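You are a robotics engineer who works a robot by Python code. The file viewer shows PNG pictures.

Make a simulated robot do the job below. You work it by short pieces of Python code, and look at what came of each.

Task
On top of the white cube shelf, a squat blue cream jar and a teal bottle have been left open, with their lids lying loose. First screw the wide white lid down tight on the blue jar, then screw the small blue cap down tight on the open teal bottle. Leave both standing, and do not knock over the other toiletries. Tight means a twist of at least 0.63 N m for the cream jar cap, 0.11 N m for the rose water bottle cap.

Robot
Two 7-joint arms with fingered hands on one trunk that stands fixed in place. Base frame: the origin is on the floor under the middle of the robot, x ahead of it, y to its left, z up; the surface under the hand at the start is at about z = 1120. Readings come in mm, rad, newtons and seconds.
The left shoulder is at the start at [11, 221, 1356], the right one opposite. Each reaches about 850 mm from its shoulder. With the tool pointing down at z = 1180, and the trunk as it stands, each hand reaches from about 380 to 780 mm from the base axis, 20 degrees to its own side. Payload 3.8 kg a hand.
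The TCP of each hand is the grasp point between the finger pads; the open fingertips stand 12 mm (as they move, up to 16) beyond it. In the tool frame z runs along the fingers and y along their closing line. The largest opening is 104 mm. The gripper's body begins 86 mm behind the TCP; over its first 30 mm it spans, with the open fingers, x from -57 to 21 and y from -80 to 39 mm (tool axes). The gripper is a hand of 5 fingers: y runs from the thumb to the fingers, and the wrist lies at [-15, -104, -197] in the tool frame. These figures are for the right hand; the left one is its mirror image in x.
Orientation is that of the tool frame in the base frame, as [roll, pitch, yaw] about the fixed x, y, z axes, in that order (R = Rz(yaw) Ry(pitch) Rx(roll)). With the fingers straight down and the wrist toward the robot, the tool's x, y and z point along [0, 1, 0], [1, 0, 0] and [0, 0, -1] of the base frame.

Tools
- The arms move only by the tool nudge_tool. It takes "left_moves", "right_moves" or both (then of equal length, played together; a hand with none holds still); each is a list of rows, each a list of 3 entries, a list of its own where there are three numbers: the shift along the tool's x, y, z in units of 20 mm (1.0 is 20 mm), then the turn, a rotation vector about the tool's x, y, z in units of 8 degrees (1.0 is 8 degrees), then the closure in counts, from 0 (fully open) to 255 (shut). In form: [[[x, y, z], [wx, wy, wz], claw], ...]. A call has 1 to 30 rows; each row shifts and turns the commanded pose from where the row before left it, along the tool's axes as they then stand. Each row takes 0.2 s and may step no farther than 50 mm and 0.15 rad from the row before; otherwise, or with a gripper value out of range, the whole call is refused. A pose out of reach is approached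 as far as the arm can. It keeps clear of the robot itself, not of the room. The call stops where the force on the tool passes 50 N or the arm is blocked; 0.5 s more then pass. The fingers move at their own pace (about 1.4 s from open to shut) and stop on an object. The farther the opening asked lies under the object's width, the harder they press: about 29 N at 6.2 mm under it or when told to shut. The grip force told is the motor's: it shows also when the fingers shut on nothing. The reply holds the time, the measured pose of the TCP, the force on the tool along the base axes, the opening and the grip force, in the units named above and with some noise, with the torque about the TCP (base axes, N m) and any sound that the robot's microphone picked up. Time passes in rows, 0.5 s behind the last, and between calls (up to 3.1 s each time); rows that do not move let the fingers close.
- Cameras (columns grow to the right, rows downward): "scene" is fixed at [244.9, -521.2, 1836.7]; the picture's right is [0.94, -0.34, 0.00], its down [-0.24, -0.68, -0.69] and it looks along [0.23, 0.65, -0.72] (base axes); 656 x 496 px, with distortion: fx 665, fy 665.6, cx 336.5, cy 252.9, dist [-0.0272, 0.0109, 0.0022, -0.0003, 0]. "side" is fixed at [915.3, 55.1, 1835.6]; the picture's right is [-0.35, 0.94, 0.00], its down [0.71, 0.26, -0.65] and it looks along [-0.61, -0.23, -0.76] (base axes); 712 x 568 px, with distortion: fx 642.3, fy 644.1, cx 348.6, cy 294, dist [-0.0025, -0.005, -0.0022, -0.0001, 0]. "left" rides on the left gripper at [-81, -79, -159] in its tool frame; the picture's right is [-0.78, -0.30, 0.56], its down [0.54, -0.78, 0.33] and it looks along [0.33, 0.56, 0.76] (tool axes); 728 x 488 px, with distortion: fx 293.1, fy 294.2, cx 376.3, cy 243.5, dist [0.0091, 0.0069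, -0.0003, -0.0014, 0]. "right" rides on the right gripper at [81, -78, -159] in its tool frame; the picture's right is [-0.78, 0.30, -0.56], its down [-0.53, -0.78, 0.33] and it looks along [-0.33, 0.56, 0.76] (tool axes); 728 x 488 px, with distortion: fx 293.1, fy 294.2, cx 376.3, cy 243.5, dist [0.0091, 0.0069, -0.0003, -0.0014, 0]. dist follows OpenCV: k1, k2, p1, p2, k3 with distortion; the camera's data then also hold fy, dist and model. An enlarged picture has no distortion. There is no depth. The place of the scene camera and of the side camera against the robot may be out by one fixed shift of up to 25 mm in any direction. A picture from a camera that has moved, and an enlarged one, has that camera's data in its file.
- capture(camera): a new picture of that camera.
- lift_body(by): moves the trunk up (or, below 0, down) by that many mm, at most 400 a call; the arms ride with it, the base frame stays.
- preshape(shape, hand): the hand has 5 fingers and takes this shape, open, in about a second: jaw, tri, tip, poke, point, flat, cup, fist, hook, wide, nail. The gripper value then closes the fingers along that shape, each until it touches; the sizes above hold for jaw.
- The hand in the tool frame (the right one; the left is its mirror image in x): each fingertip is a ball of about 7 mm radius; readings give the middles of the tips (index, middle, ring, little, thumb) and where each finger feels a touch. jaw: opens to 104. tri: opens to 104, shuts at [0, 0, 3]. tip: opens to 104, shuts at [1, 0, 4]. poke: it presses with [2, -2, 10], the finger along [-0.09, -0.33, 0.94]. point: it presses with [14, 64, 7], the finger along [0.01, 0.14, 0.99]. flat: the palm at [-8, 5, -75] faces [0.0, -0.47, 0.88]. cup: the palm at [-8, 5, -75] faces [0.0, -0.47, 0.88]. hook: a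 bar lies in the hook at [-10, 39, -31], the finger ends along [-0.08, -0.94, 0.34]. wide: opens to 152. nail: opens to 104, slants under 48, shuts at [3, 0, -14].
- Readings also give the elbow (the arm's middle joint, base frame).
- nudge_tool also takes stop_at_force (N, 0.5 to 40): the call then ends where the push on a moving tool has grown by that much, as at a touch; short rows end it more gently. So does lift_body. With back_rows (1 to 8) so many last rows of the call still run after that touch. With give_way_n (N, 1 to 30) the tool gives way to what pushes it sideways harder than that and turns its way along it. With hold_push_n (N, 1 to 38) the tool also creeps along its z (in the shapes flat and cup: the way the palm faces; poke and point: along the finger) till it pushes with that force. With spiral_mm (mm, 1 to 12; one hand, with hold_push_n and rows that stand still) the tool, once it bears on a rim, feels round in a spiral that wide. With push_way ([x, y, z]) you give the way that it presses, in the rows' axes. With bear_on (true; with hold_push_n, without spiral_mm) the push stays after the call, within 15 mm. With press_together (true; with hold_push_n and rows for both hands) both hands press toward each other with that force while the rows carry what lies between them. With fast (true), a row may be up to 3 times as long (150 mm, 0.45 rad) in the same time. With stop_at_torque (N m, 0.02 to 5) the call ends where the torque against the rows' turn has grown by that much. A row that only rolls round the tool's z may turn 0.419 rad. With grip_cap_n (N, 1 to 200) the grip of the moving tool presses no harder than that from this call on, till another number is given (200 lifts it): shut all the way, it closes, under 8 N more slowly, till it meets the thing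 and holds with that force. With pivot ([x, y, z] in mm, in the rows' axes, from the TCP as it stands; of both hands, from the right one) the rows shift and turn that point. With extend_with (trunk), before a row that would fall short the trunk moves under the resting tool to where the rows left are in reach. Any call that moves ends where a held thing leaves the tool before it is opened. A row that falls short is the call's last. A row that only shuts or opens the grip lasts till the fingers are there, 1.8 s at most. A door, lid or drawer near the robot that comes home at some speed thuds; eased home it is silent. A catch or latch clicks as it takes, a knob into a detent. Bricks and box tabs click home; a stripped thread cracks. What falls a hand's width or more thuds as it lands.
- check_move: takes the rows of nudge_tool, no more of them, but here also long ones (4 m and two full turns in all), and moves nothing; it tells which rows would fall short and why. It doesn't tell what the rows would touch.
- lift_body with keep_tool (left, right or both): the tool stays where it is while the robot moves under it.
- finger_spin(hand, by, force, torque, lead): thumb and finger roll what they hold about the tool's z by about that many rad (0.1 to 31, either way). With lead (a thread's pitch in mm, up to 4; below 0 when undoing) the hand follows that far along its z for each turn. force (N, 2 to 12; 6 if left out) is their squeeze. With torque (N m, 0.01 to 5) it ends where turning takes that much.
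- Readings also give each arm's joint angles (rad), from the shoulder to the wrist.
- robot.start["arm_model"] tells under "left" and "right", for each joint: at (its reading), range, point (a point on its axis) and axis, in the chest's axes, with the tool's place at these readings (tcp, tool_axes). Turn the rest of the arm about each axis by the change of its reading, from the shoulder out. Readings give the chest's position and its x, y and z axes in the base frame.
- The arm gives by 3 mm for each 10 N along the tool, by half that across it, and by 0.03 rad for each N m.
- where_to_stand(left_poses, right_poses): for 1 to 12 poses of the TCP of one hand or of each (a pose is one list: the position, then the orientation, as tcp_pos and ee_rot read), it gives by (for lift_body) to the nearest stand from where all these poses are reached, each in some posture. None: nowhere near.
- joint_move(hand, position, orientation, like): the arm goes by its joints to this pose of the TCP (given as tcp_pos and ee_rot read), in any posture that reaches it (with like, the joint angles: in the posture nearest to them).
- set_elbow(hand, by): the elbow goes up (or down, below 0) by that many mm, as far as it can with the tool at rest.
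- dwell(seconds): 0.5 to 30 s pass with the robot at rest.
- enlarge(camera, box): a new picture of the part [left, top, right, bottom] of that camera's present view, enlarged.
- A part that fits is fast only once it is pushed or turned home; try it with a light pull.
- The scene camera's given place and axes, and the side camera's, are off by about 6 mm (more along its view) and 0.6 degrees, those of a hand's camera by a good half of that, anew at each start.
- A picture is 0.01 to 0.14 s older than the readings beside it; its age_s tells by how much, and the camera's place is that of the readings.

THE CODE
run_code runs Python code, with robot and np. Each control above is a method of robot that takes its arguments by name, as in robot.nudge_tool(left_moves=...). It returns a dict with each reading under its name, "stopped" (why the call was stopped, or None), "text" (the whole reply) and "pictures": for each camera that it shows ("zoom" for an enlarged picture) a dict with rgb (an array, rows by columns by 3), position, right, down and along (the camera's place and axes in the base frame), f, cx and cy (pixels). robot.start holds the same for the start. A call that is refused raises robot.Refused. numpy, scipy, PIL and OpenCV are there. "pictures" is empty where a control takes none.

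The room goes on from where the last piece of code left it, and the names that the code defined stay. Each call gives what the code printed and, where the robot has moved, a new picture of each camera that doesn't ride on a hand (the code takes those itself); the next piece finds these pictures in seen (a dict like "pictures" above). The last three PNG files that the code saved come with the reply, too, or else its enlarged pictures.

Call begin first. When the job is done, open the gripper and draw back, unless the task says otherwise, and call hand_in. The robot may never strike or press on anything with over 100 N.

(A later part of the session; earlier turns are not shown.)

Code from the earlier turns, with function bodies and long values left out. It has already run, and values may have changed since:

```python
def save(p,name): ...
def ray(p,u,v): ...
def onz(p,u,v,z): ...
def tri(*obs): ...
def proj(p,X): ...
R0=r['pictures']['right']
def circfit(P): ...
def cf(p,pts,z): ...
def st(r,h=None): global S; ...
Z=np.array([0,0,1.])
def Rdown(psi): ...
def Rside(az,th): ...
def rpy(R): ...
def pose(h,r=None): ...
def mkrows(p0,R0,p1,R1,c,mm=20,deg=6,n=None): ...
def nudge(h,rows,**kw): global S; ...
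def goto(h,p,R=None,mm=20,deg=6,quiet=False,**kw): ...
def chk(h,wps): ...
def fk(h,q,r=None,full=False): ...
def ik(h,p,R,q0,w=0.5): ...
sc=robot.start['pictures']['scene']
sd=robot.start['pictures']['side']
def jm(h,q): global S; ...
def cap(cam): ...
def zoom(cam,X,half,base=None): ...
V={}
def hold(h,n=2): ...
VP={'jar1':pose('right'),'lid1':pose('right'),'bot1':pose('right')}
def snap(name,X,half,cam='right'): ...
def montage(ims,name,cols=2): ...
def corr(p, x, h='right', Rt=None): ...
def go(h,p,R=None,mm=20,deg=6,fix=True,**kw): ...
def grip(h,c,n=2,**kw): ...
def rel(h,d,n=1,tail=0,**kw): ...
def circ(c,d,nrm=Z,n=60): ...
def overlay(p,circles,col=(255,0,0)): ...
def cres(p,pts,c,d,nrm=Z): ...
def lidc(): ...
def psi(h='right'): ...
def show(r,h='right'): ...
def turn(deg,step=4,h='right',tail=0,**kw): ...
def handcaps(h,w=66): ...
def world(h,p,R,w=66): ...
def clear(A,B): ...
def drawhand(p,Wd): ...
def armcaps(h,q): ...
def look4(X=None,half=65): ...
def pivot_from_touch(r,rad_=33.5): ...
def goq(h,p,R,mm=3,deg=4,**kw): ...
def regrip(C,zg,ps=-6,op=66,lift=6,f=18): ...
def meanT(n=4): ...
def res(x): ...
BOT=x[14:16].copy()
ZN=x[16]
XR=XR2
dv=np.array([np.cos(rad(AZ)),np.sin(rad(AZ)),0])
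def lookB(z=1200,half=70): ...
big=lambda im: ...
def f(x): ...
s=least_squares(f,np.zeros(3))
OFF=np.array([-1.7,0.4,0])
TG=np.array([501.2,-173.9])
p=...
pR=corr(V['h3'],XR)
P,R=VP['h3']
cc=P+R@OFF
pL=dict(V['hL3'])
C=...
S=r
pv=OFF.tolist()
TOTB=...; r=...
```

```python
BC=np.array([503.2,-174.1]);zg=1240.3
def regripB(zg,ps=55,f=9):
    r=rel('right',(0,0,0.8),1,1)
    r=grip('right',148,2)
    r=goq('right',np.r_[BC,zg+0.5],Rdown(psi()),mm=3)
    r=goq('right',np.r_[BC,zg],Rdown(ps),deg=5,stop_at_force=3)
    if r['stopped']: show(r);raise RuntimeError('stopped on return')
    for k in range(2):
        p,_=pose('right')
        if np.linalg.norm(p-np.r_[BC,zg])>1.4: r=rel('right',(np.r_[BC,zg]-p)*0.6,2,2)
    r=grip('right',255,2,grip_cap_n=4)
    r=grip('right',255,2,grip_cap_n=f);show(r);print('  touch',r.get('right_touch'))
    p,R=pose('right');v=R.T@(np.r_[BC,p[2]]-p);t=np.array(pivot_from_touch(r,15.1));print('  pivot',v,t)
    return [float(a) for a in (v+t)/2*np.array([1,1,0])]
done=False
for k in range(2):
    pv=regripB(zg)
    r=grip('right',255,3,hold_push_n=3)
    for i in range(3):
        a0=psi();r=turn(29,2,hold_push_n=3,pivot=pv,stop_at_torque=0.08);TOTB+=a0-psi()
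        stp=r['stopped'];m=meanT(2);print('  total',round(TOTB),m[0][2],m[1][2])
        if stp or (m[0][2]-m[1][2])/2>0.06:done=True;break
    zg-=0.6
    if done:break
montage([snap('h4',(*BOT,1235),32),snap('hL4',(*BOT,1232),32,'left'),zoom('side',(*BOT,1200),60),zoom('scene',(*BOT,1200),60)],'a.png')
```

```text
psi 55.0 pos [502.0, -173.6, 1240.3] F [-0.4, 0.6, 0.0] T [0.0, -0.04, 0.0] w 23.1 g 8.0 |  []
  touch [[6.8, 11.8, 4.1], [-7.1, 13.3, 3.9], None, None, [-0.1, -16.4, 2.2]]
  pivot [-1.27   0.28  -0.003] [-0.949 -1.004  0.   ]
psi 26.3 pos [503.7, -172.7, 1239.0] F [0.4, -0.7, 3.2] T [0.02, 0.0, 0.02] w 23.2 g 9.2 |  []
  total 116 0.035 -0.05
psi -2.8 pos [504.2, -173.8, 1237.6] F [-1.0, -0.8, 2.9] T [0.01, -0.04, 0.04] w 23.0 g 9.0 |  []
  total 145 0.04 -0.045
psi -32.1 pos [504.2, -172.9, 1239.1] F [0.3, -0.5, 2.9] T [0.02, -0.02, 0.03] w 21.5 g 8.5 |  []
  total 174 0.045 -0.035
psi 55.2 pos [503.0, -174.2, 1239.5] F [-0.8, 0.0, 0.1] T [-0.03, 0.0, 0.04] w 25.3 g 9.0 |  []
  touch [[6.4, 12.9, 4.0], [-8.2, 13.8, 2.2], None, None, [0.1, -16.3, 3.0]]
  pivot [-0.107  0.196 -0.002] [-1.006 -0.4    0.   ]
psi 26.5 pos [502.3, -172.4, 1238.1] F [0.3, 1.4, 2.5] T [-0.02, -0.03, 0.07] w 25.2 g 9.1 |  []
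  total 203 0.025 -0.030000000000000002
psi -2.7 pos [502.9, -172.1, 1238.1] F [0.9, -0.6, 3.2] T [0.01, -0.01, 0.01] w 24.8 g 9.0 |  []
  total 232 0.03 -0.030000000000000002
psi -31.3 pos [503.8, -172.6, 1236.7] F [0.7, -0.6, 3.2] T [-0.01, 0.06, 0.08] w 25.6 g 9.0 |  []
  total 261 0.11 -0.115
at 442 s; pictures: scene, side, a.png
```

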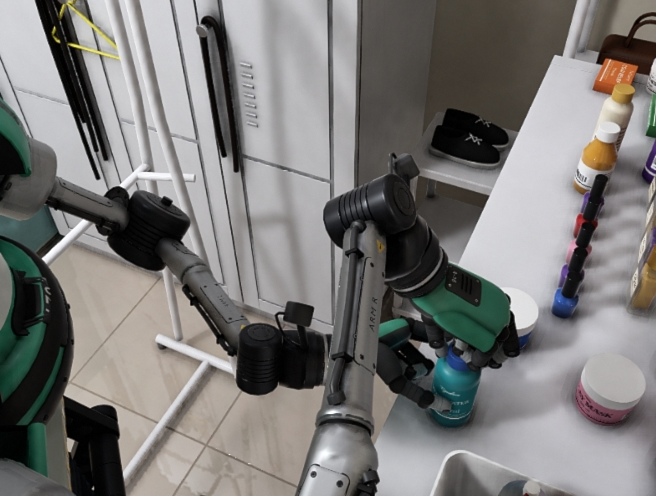

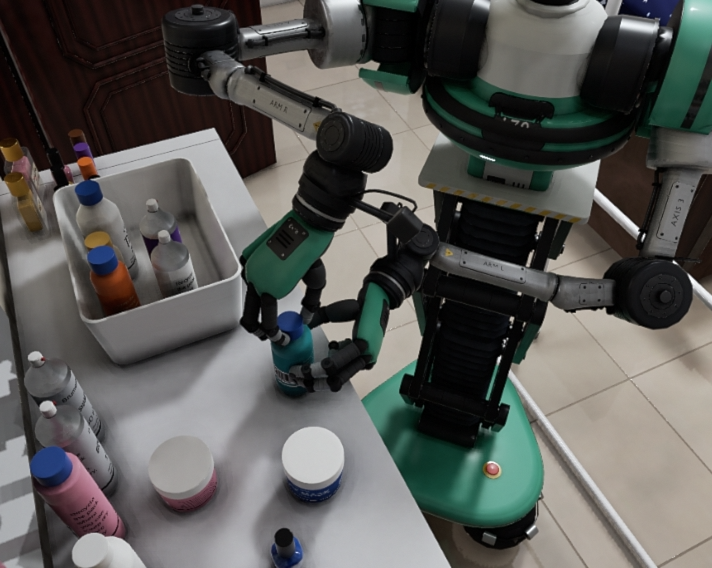

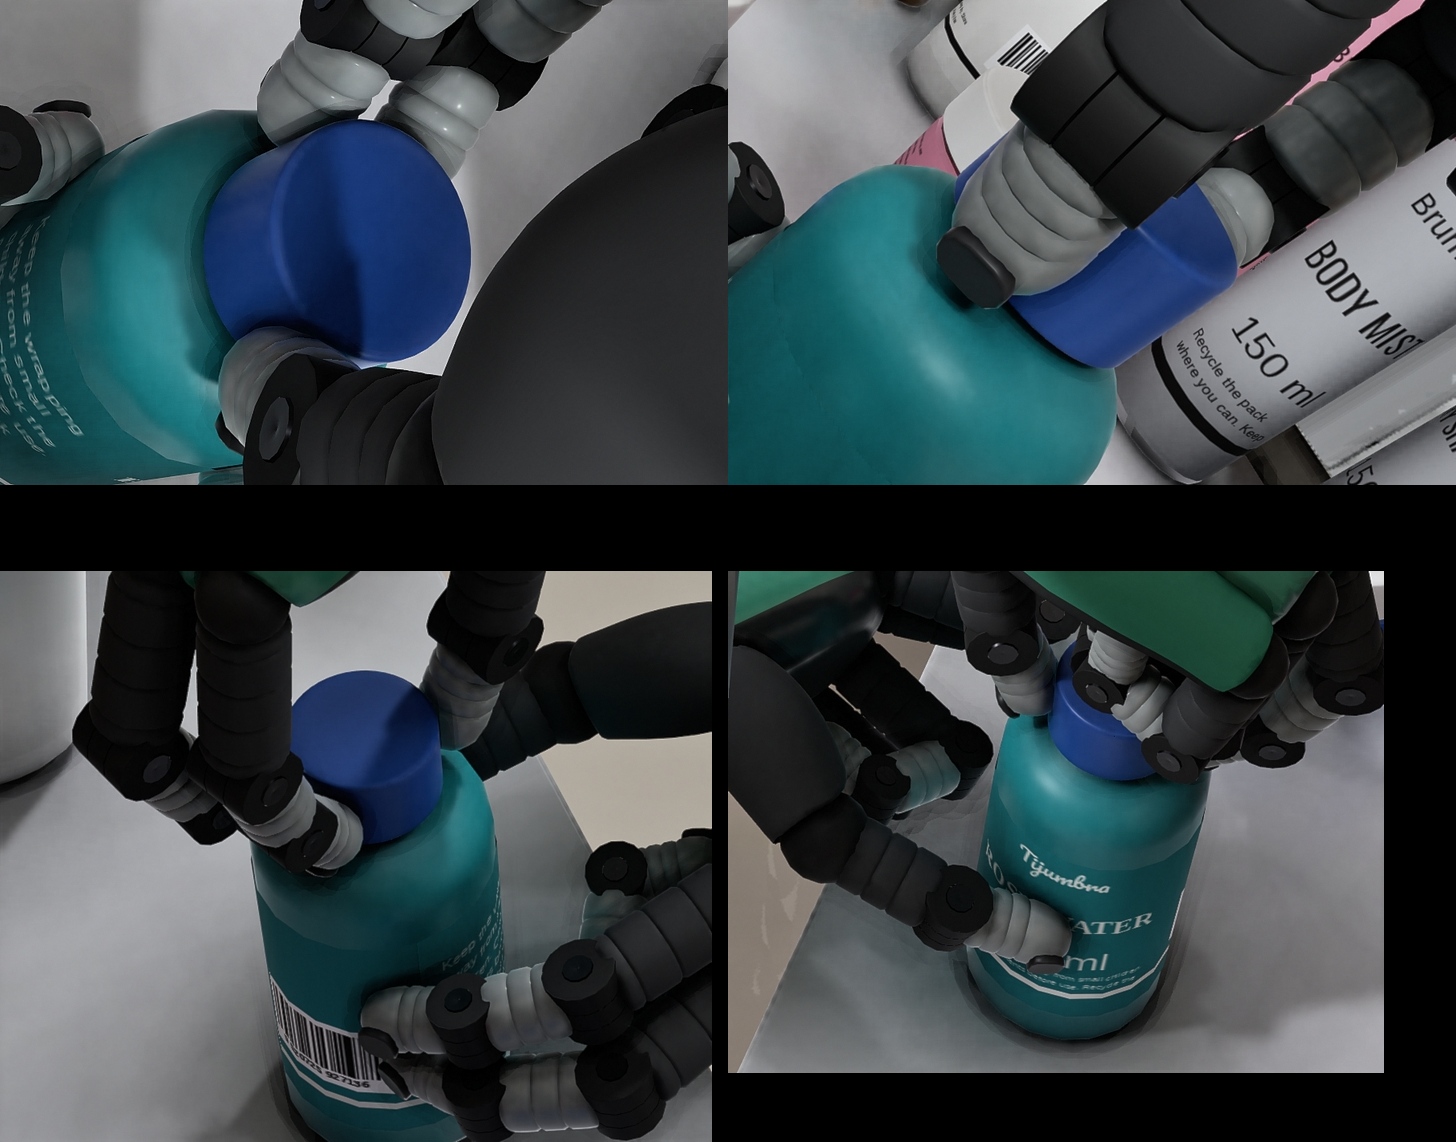

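```python
r=grip('right',255,3,grip_cap_n=14);show(r)
m=meanT(6);print('start',m[0][2],m[1][2])
for i in range(7):
    r=turn(2,1,pivot=pv,tail=1);m=meanT(6);t=(m[0][2]-m[1][2])/2;print('  ',round(m[0][2],3),round(m[1][2],3),round(t,3),r['right_touch'])
    if t>0.158:break
show(r,'left')
```

```text
psi -31.3 pos [503.7, -172.8, 1236.9] F [1.0, -0.7, 3.3] T [-0.01, -0.02, 0.06] w 23.7 g 13.6 |  []
start 0.09666666666666668 -0.08166666666666667
psi -33.5 pos [503.6, -172.6, 1237.1] F [0.7, -0.5, 2.6] T [0.02, 0.01, 0.09] w 22.7 g 14.2 |  []
   0.115 -0.085 0.1 [[7.3, 12.4, 3.7], [-6.7, 14.7, 4.2], None, None, [-0.1, -15.5, 3.1]]
psi -35.5 pos [503.5, -172.6, 1236.8] F [1.0, -1.0, 4.6] T [0.02, -0.01, 0.14] w 22.8 g 13.8 |  []
   0.122 -0.098 0.11 [[7.1, 13.0, 3.4], [-7.5, 14.4, 3.7], None, None, [-0.3, -15.4, 3.5]]
psi -37.5 pos [503.4, -173.5, 1237.5] F [1.3, 0.3, 2.2] T [0.04, 0.03, 0.12] w 22.8 g 13.8 |  []
   0.135 -0.153 0.144 [[6.6, 12.3, 3.6], [-6.8, 13.7, 2.9], None, None, [0.6, -15.0, 2.1]]
psi -39.5 pos [503.5, -173.1, 1237.4] F [0.9, 0.4, 2.5] T [-0.02, 0.0, 0.13] w 23.5 g 13.9 |  []
   0.145 -0.118 0.132 [[7.2, 12.6, 3.3], [-6.6, 13.5, 3.6], None, None, [-0.8, -15.4, 3.0]]
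psi -41.4 pos [503.1, -173.0, 1237.5] F [1.8, -1.3, 3.4] T [-0.01, -0.03, 0.18] w 23.1 g 13.9 |  []
   0.157 -0.158 0.158 [[7.2, 12.2, 4.0], [-6.7, 14.9, 3.0], None, None, [0.6, -14.5, 2.9]]
psi -43.3 pos [503.7, -173.7, 1237.3] F [2.4, 0.1, 2.9] T [0.02, -0.03, 0.19] w 22.8 g 13.8 |  []
   0.183 -0.177 0.18 [[6.8, 11.8, 4.6], [-7.0, 14.9, 3.7], None, None, [-0.9, -14.8, 3.4]]
psi 37.6 pos [501.7, -171.8, 1175.6] F [-1.7, 0.7, -0.2] T [-0.01, -0.01, -0.19] w 41.6 g 15.1 |  []
at 469 s; pictures: scene, side
```

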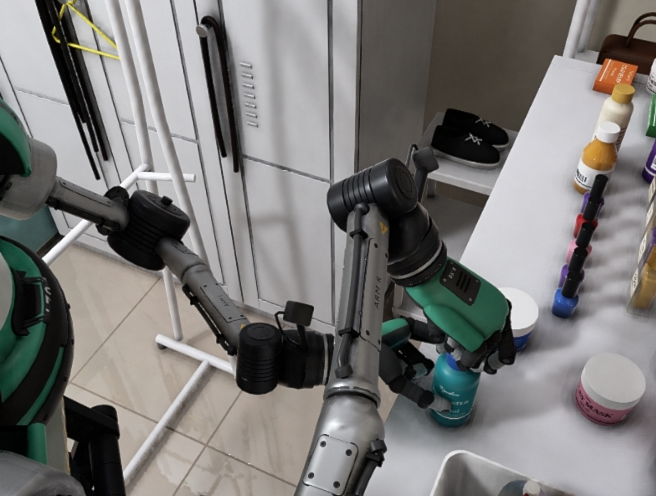

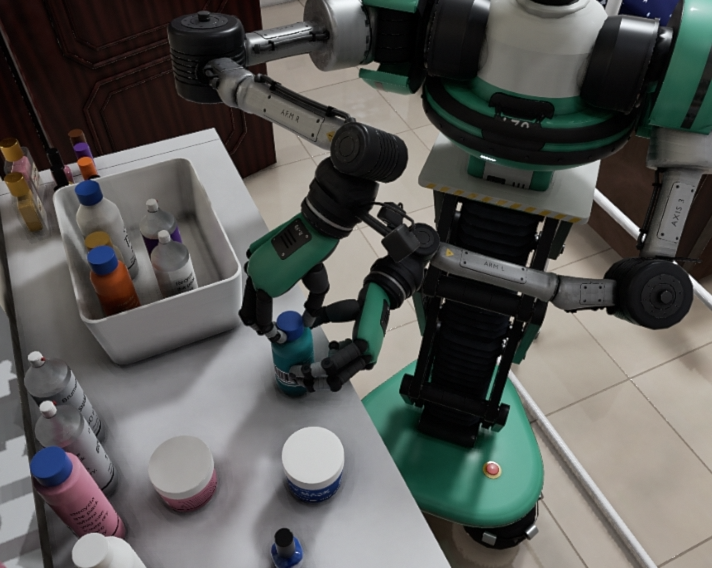

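```python
print(S['text'].split('\n')[-4:])
r=turn(-3,1,pivot=pv,tail=1)
r=grip('right',255,2,grip_cap_n=4)
r=grip('right',135,3);show(r);show(r,'left')
r=rel('right',(0,0,18),5,1);show(r)
print('zero',meanT(6))
r=rel('right',(0,0,45),5,2);show(r)
lookB(1205,65)
```

```text
["right joints allow a turn about the tool's z of: [1.745, -3.491]", 'trunk travel left (down, up): [-430.0, 27.0]', 'chest position: [-28.8, 0.7, 1358.6]', 'chest axes: [[1.0, 0.0, -0.0027], [0.0, 1.0, 0.0], [0.0027, 0.0, 1.0]]']
psi -40.6 pos [502.1, -173.4, 1238.0] F [1.8, -1.1, 2.5] T [-0.02, -0.01, 0.13] w 23.7 g 13.3 |  []
psi -40.8 pos [502.4, -173.8, 1235.9] F [0.7, 0.4, 0.1] T [-0.01, 0.0, 0.0] w 49.3 g 0.0 |  []
psi 37.9 pos [503.8, -173.7, 1175.5] F [-1.1, -0.6, 0.8] T [0.04, -0.05, -0.01] w 42.3 g 14.8 |  []
psi -40.8 pos [503.0, -172.3, 1253.1] F [-0.3, 0.5, 0.1] T [0.02, 0.03, -0.03] w 49.3 g 0.1 |  []
zero (array([ 0.01 , -0.002, -0.005]), array([ 0.023, -0.007, -0.012]))
psi -40.8 pos [505.3, -172.2, 1298.0] F [0.1, -0.5, -0.1] T [0.0, 0.0, 0.03] w 49.3 g 0.1 |  []
at 478 s; pictures: scene, side, a.png
```

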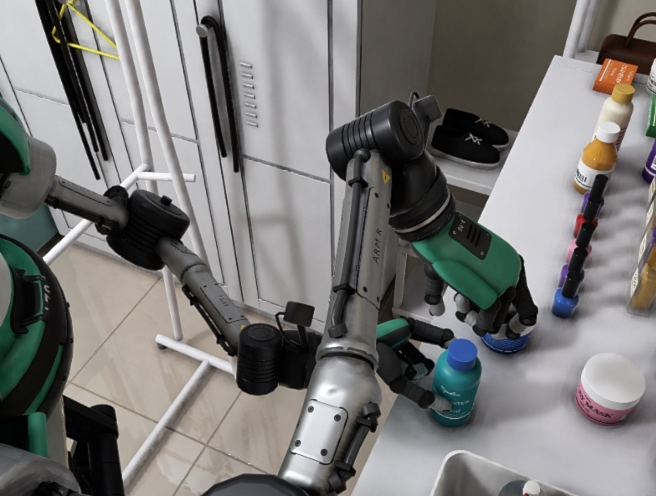

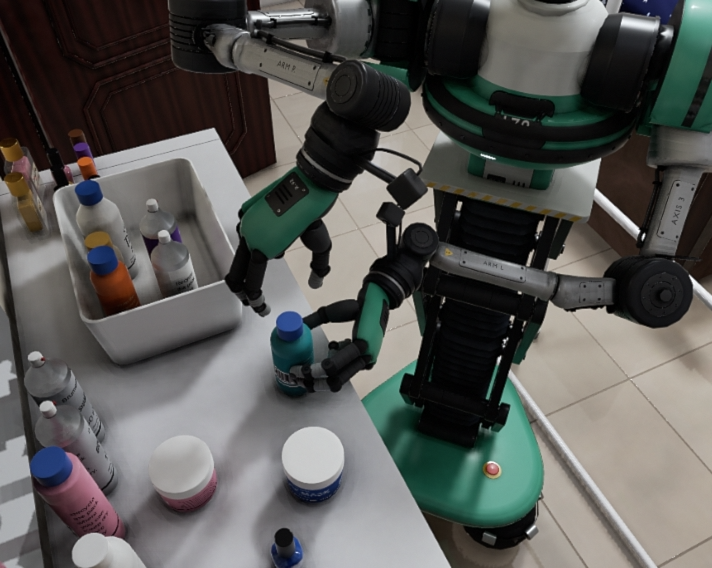

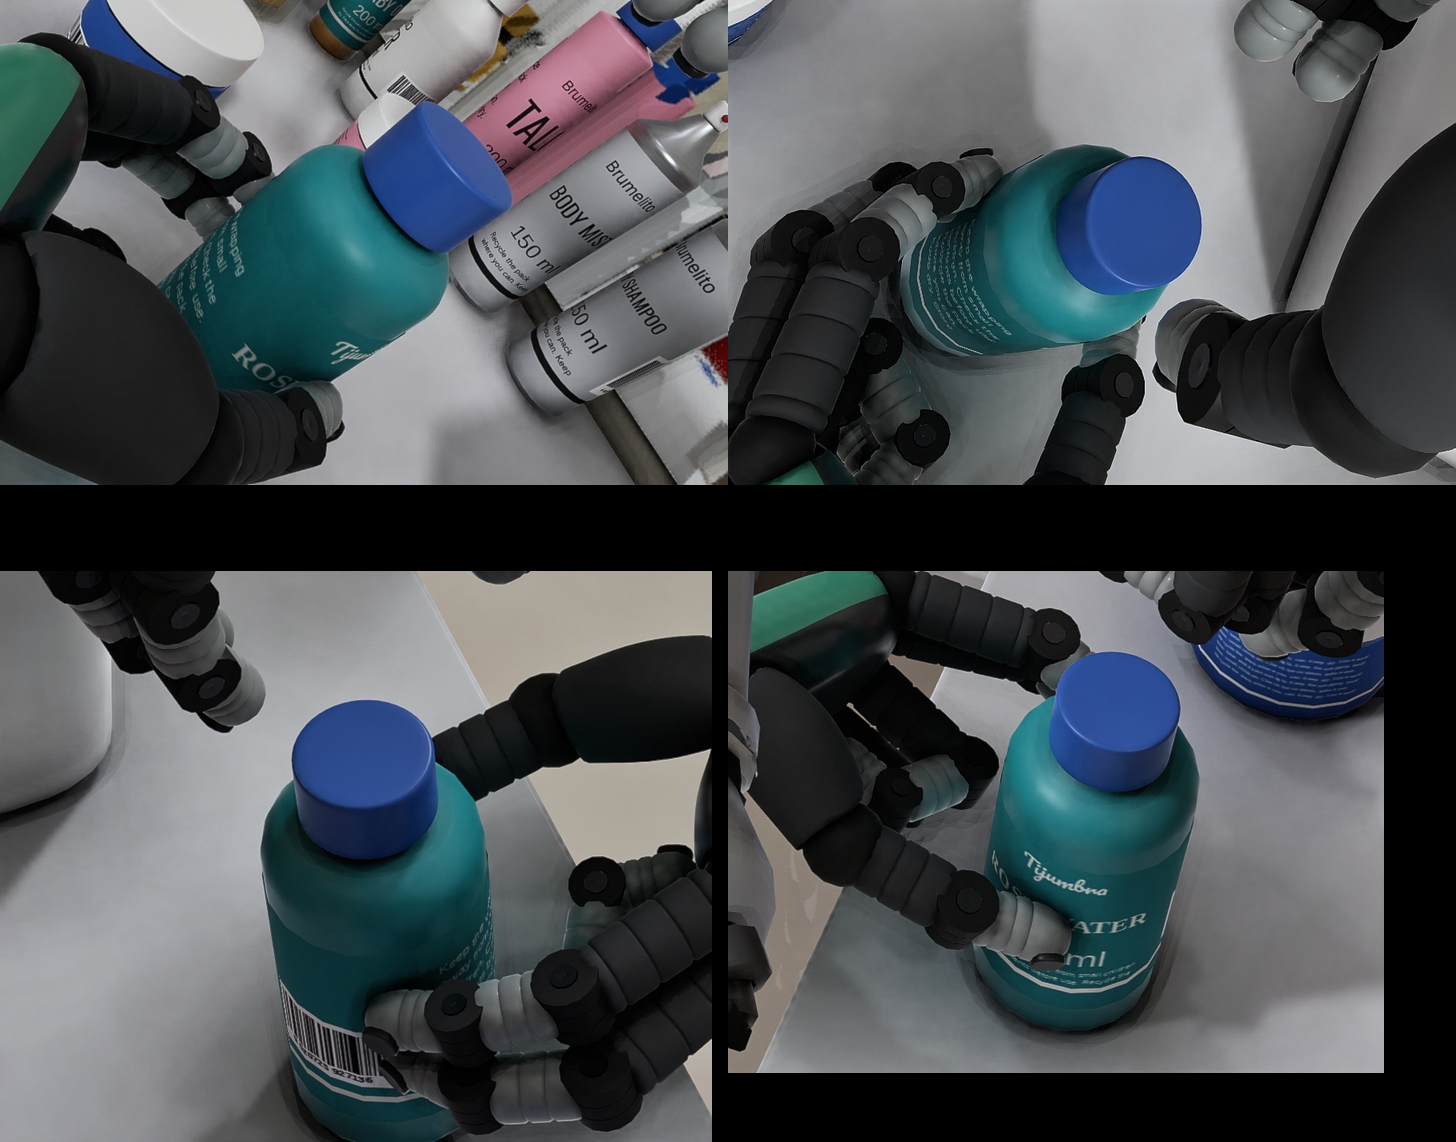

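```python
r=grip('left',255,3,grip_cap_n=3);show(r,'left')
r=grip('left',110,2);r=grip('left',55,2);show(r,'left')
r=rel('left',-30*dv+2*Z,6,0,stop_at_force=4);r=rel('left',-100*dv+15*Z,8,2);show(r,'left')
go('left',(450,90,1240),Rside(-45,25),mm=20,fix=False)
r=grip('left',0,2,grip_cap_n=200)
go('right',(470,-190,1370),Rdown(0),mm=15,deg=4,fix=False)
r=grip('right',0,2,grip_cap_n=200)
go('right',(370,-266,1440),Rdown(5),mm=15,deg=4,fix=False)
r=robot.dwell(seconds=2);S=r;st(r)
s2=cap('scene');d2=cap('side')
montage([sc,s2,sd,d2],'a.png')
montage([zoom('scene',(560,-140,1170),110),zoom('side',(560,-140,1170),110),R0,cap('right')],'b.png')
```

```text
psi 37.9 pos [504.0, -173.5, 1175.3] F [0.6, 0.1, 1.2] T [-0.02, 0.03, 0.04] w 45.4 g 3.5 |  []
psi 37.9 pos [504.0, -173.6, 1175.3] F [0.5, -0.2, 0.3] T [-0.03, 0.01, 0.0] w 82.0 g 0.0 |  []
psi 37.9 pos [423.2, -70.4, 1192.0] F [0.9, -0.5, 0.6] T [0.01, -0.04, 0.01] w 82.0 g 0.1 |  []
left pos [450.3, 90.1, 1239.3] rot [-3.139, 1.132, 2.354] F [-0.4, 1.3, 0.0] T [0.0, -0.01, 0.01] w 82.0 g 0.1
right pos [469.1, -190.9, 1370.7] rot [-3.141, 0.003, 1.569] F [-0.2, 0.0, 0.2] T [0.02, -0.02, 0.01] w 49.3 g 0.0
right pos [368.0, -268.3, 1439.8] rot [-3.138, -0.006, 1.66] F [-0.8, 1.0, -0.4] T [0.0, -0.03, -0.02] w 98.7 g 0.0
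left pos [450.2, 90.1, 1239.3] rot [-3.139, 1.132, 2.354] F [0.3, 0.6, 0.1] T [0.0, 0.0, -0.01] w 96.7 g 0.1
right pos [368.1, -268.2, 1439.7] rot [-3.138, -0.006, 1.66] F [0.3, -0.1, -0.5] T [0.0, 0.01, 0.01] w 98.7 g 0.1
at 510 s; pictures: scene, side, a.png, b.png
```

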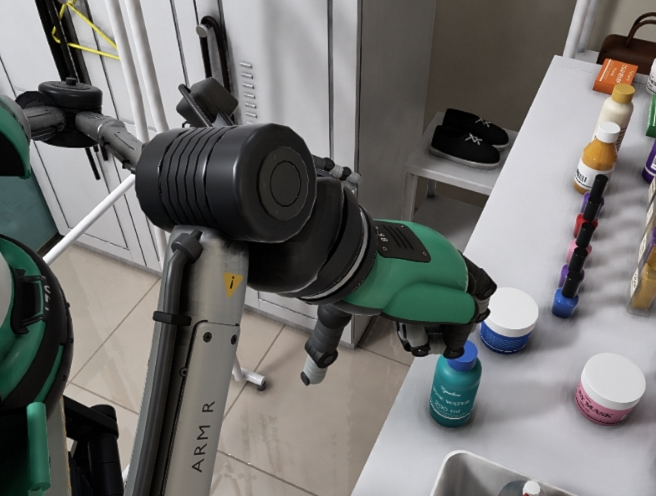

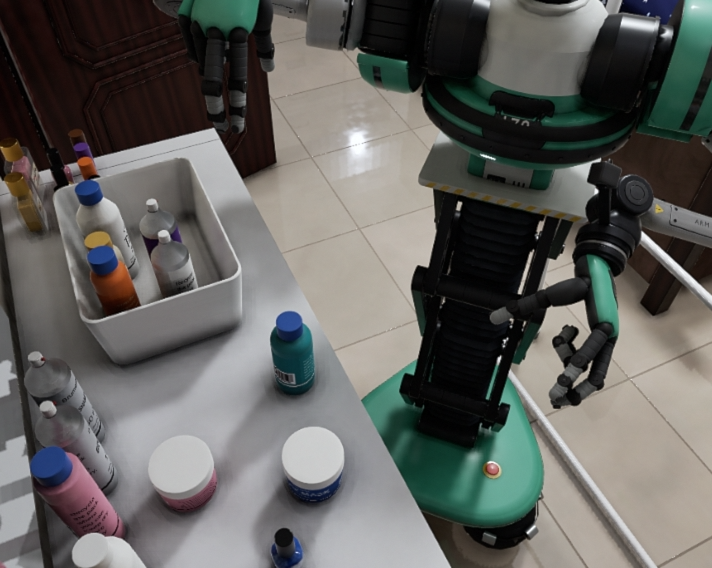

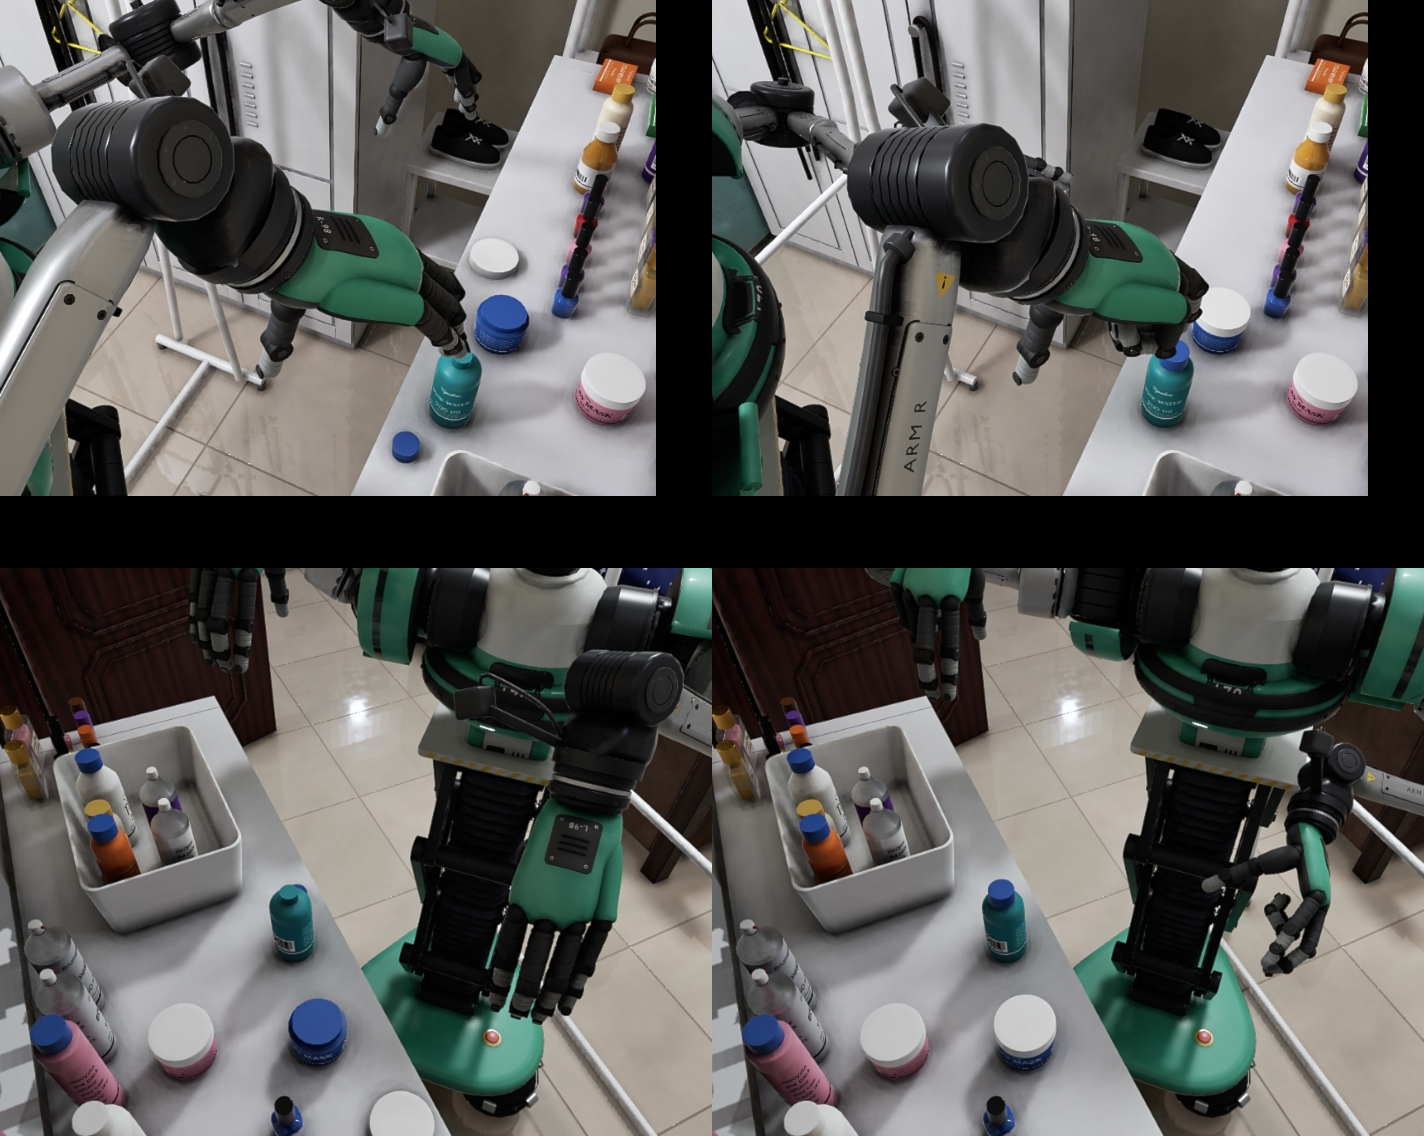

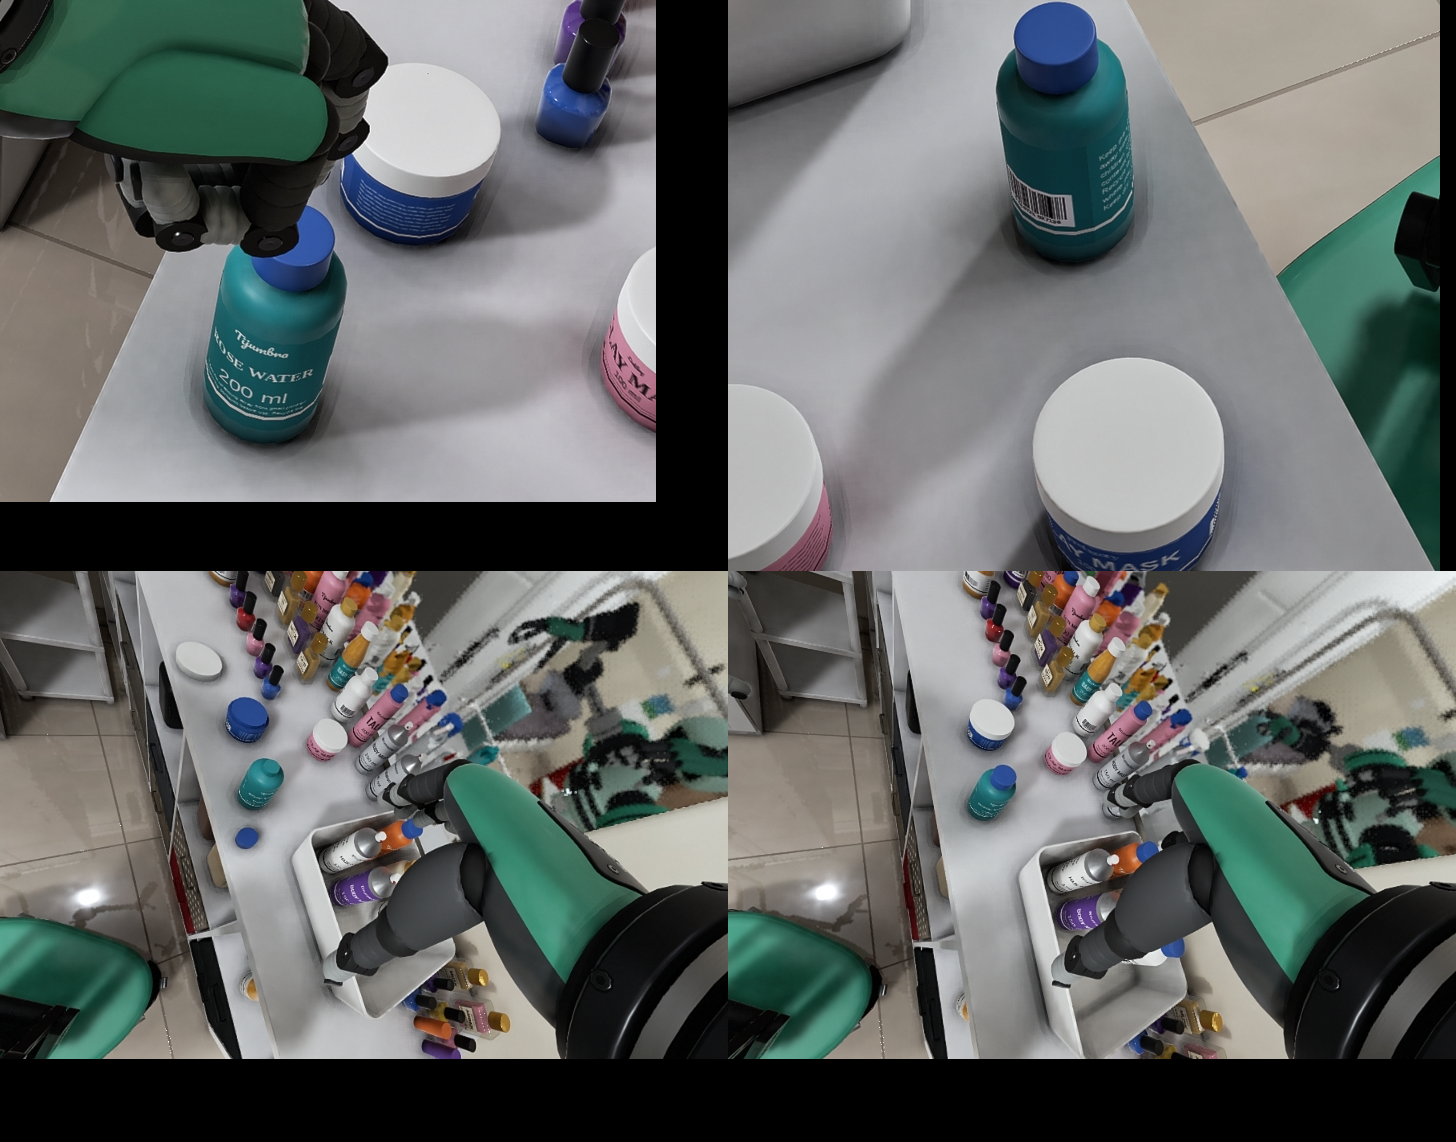

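Request:
hand_in()

```text
Handed in.
```

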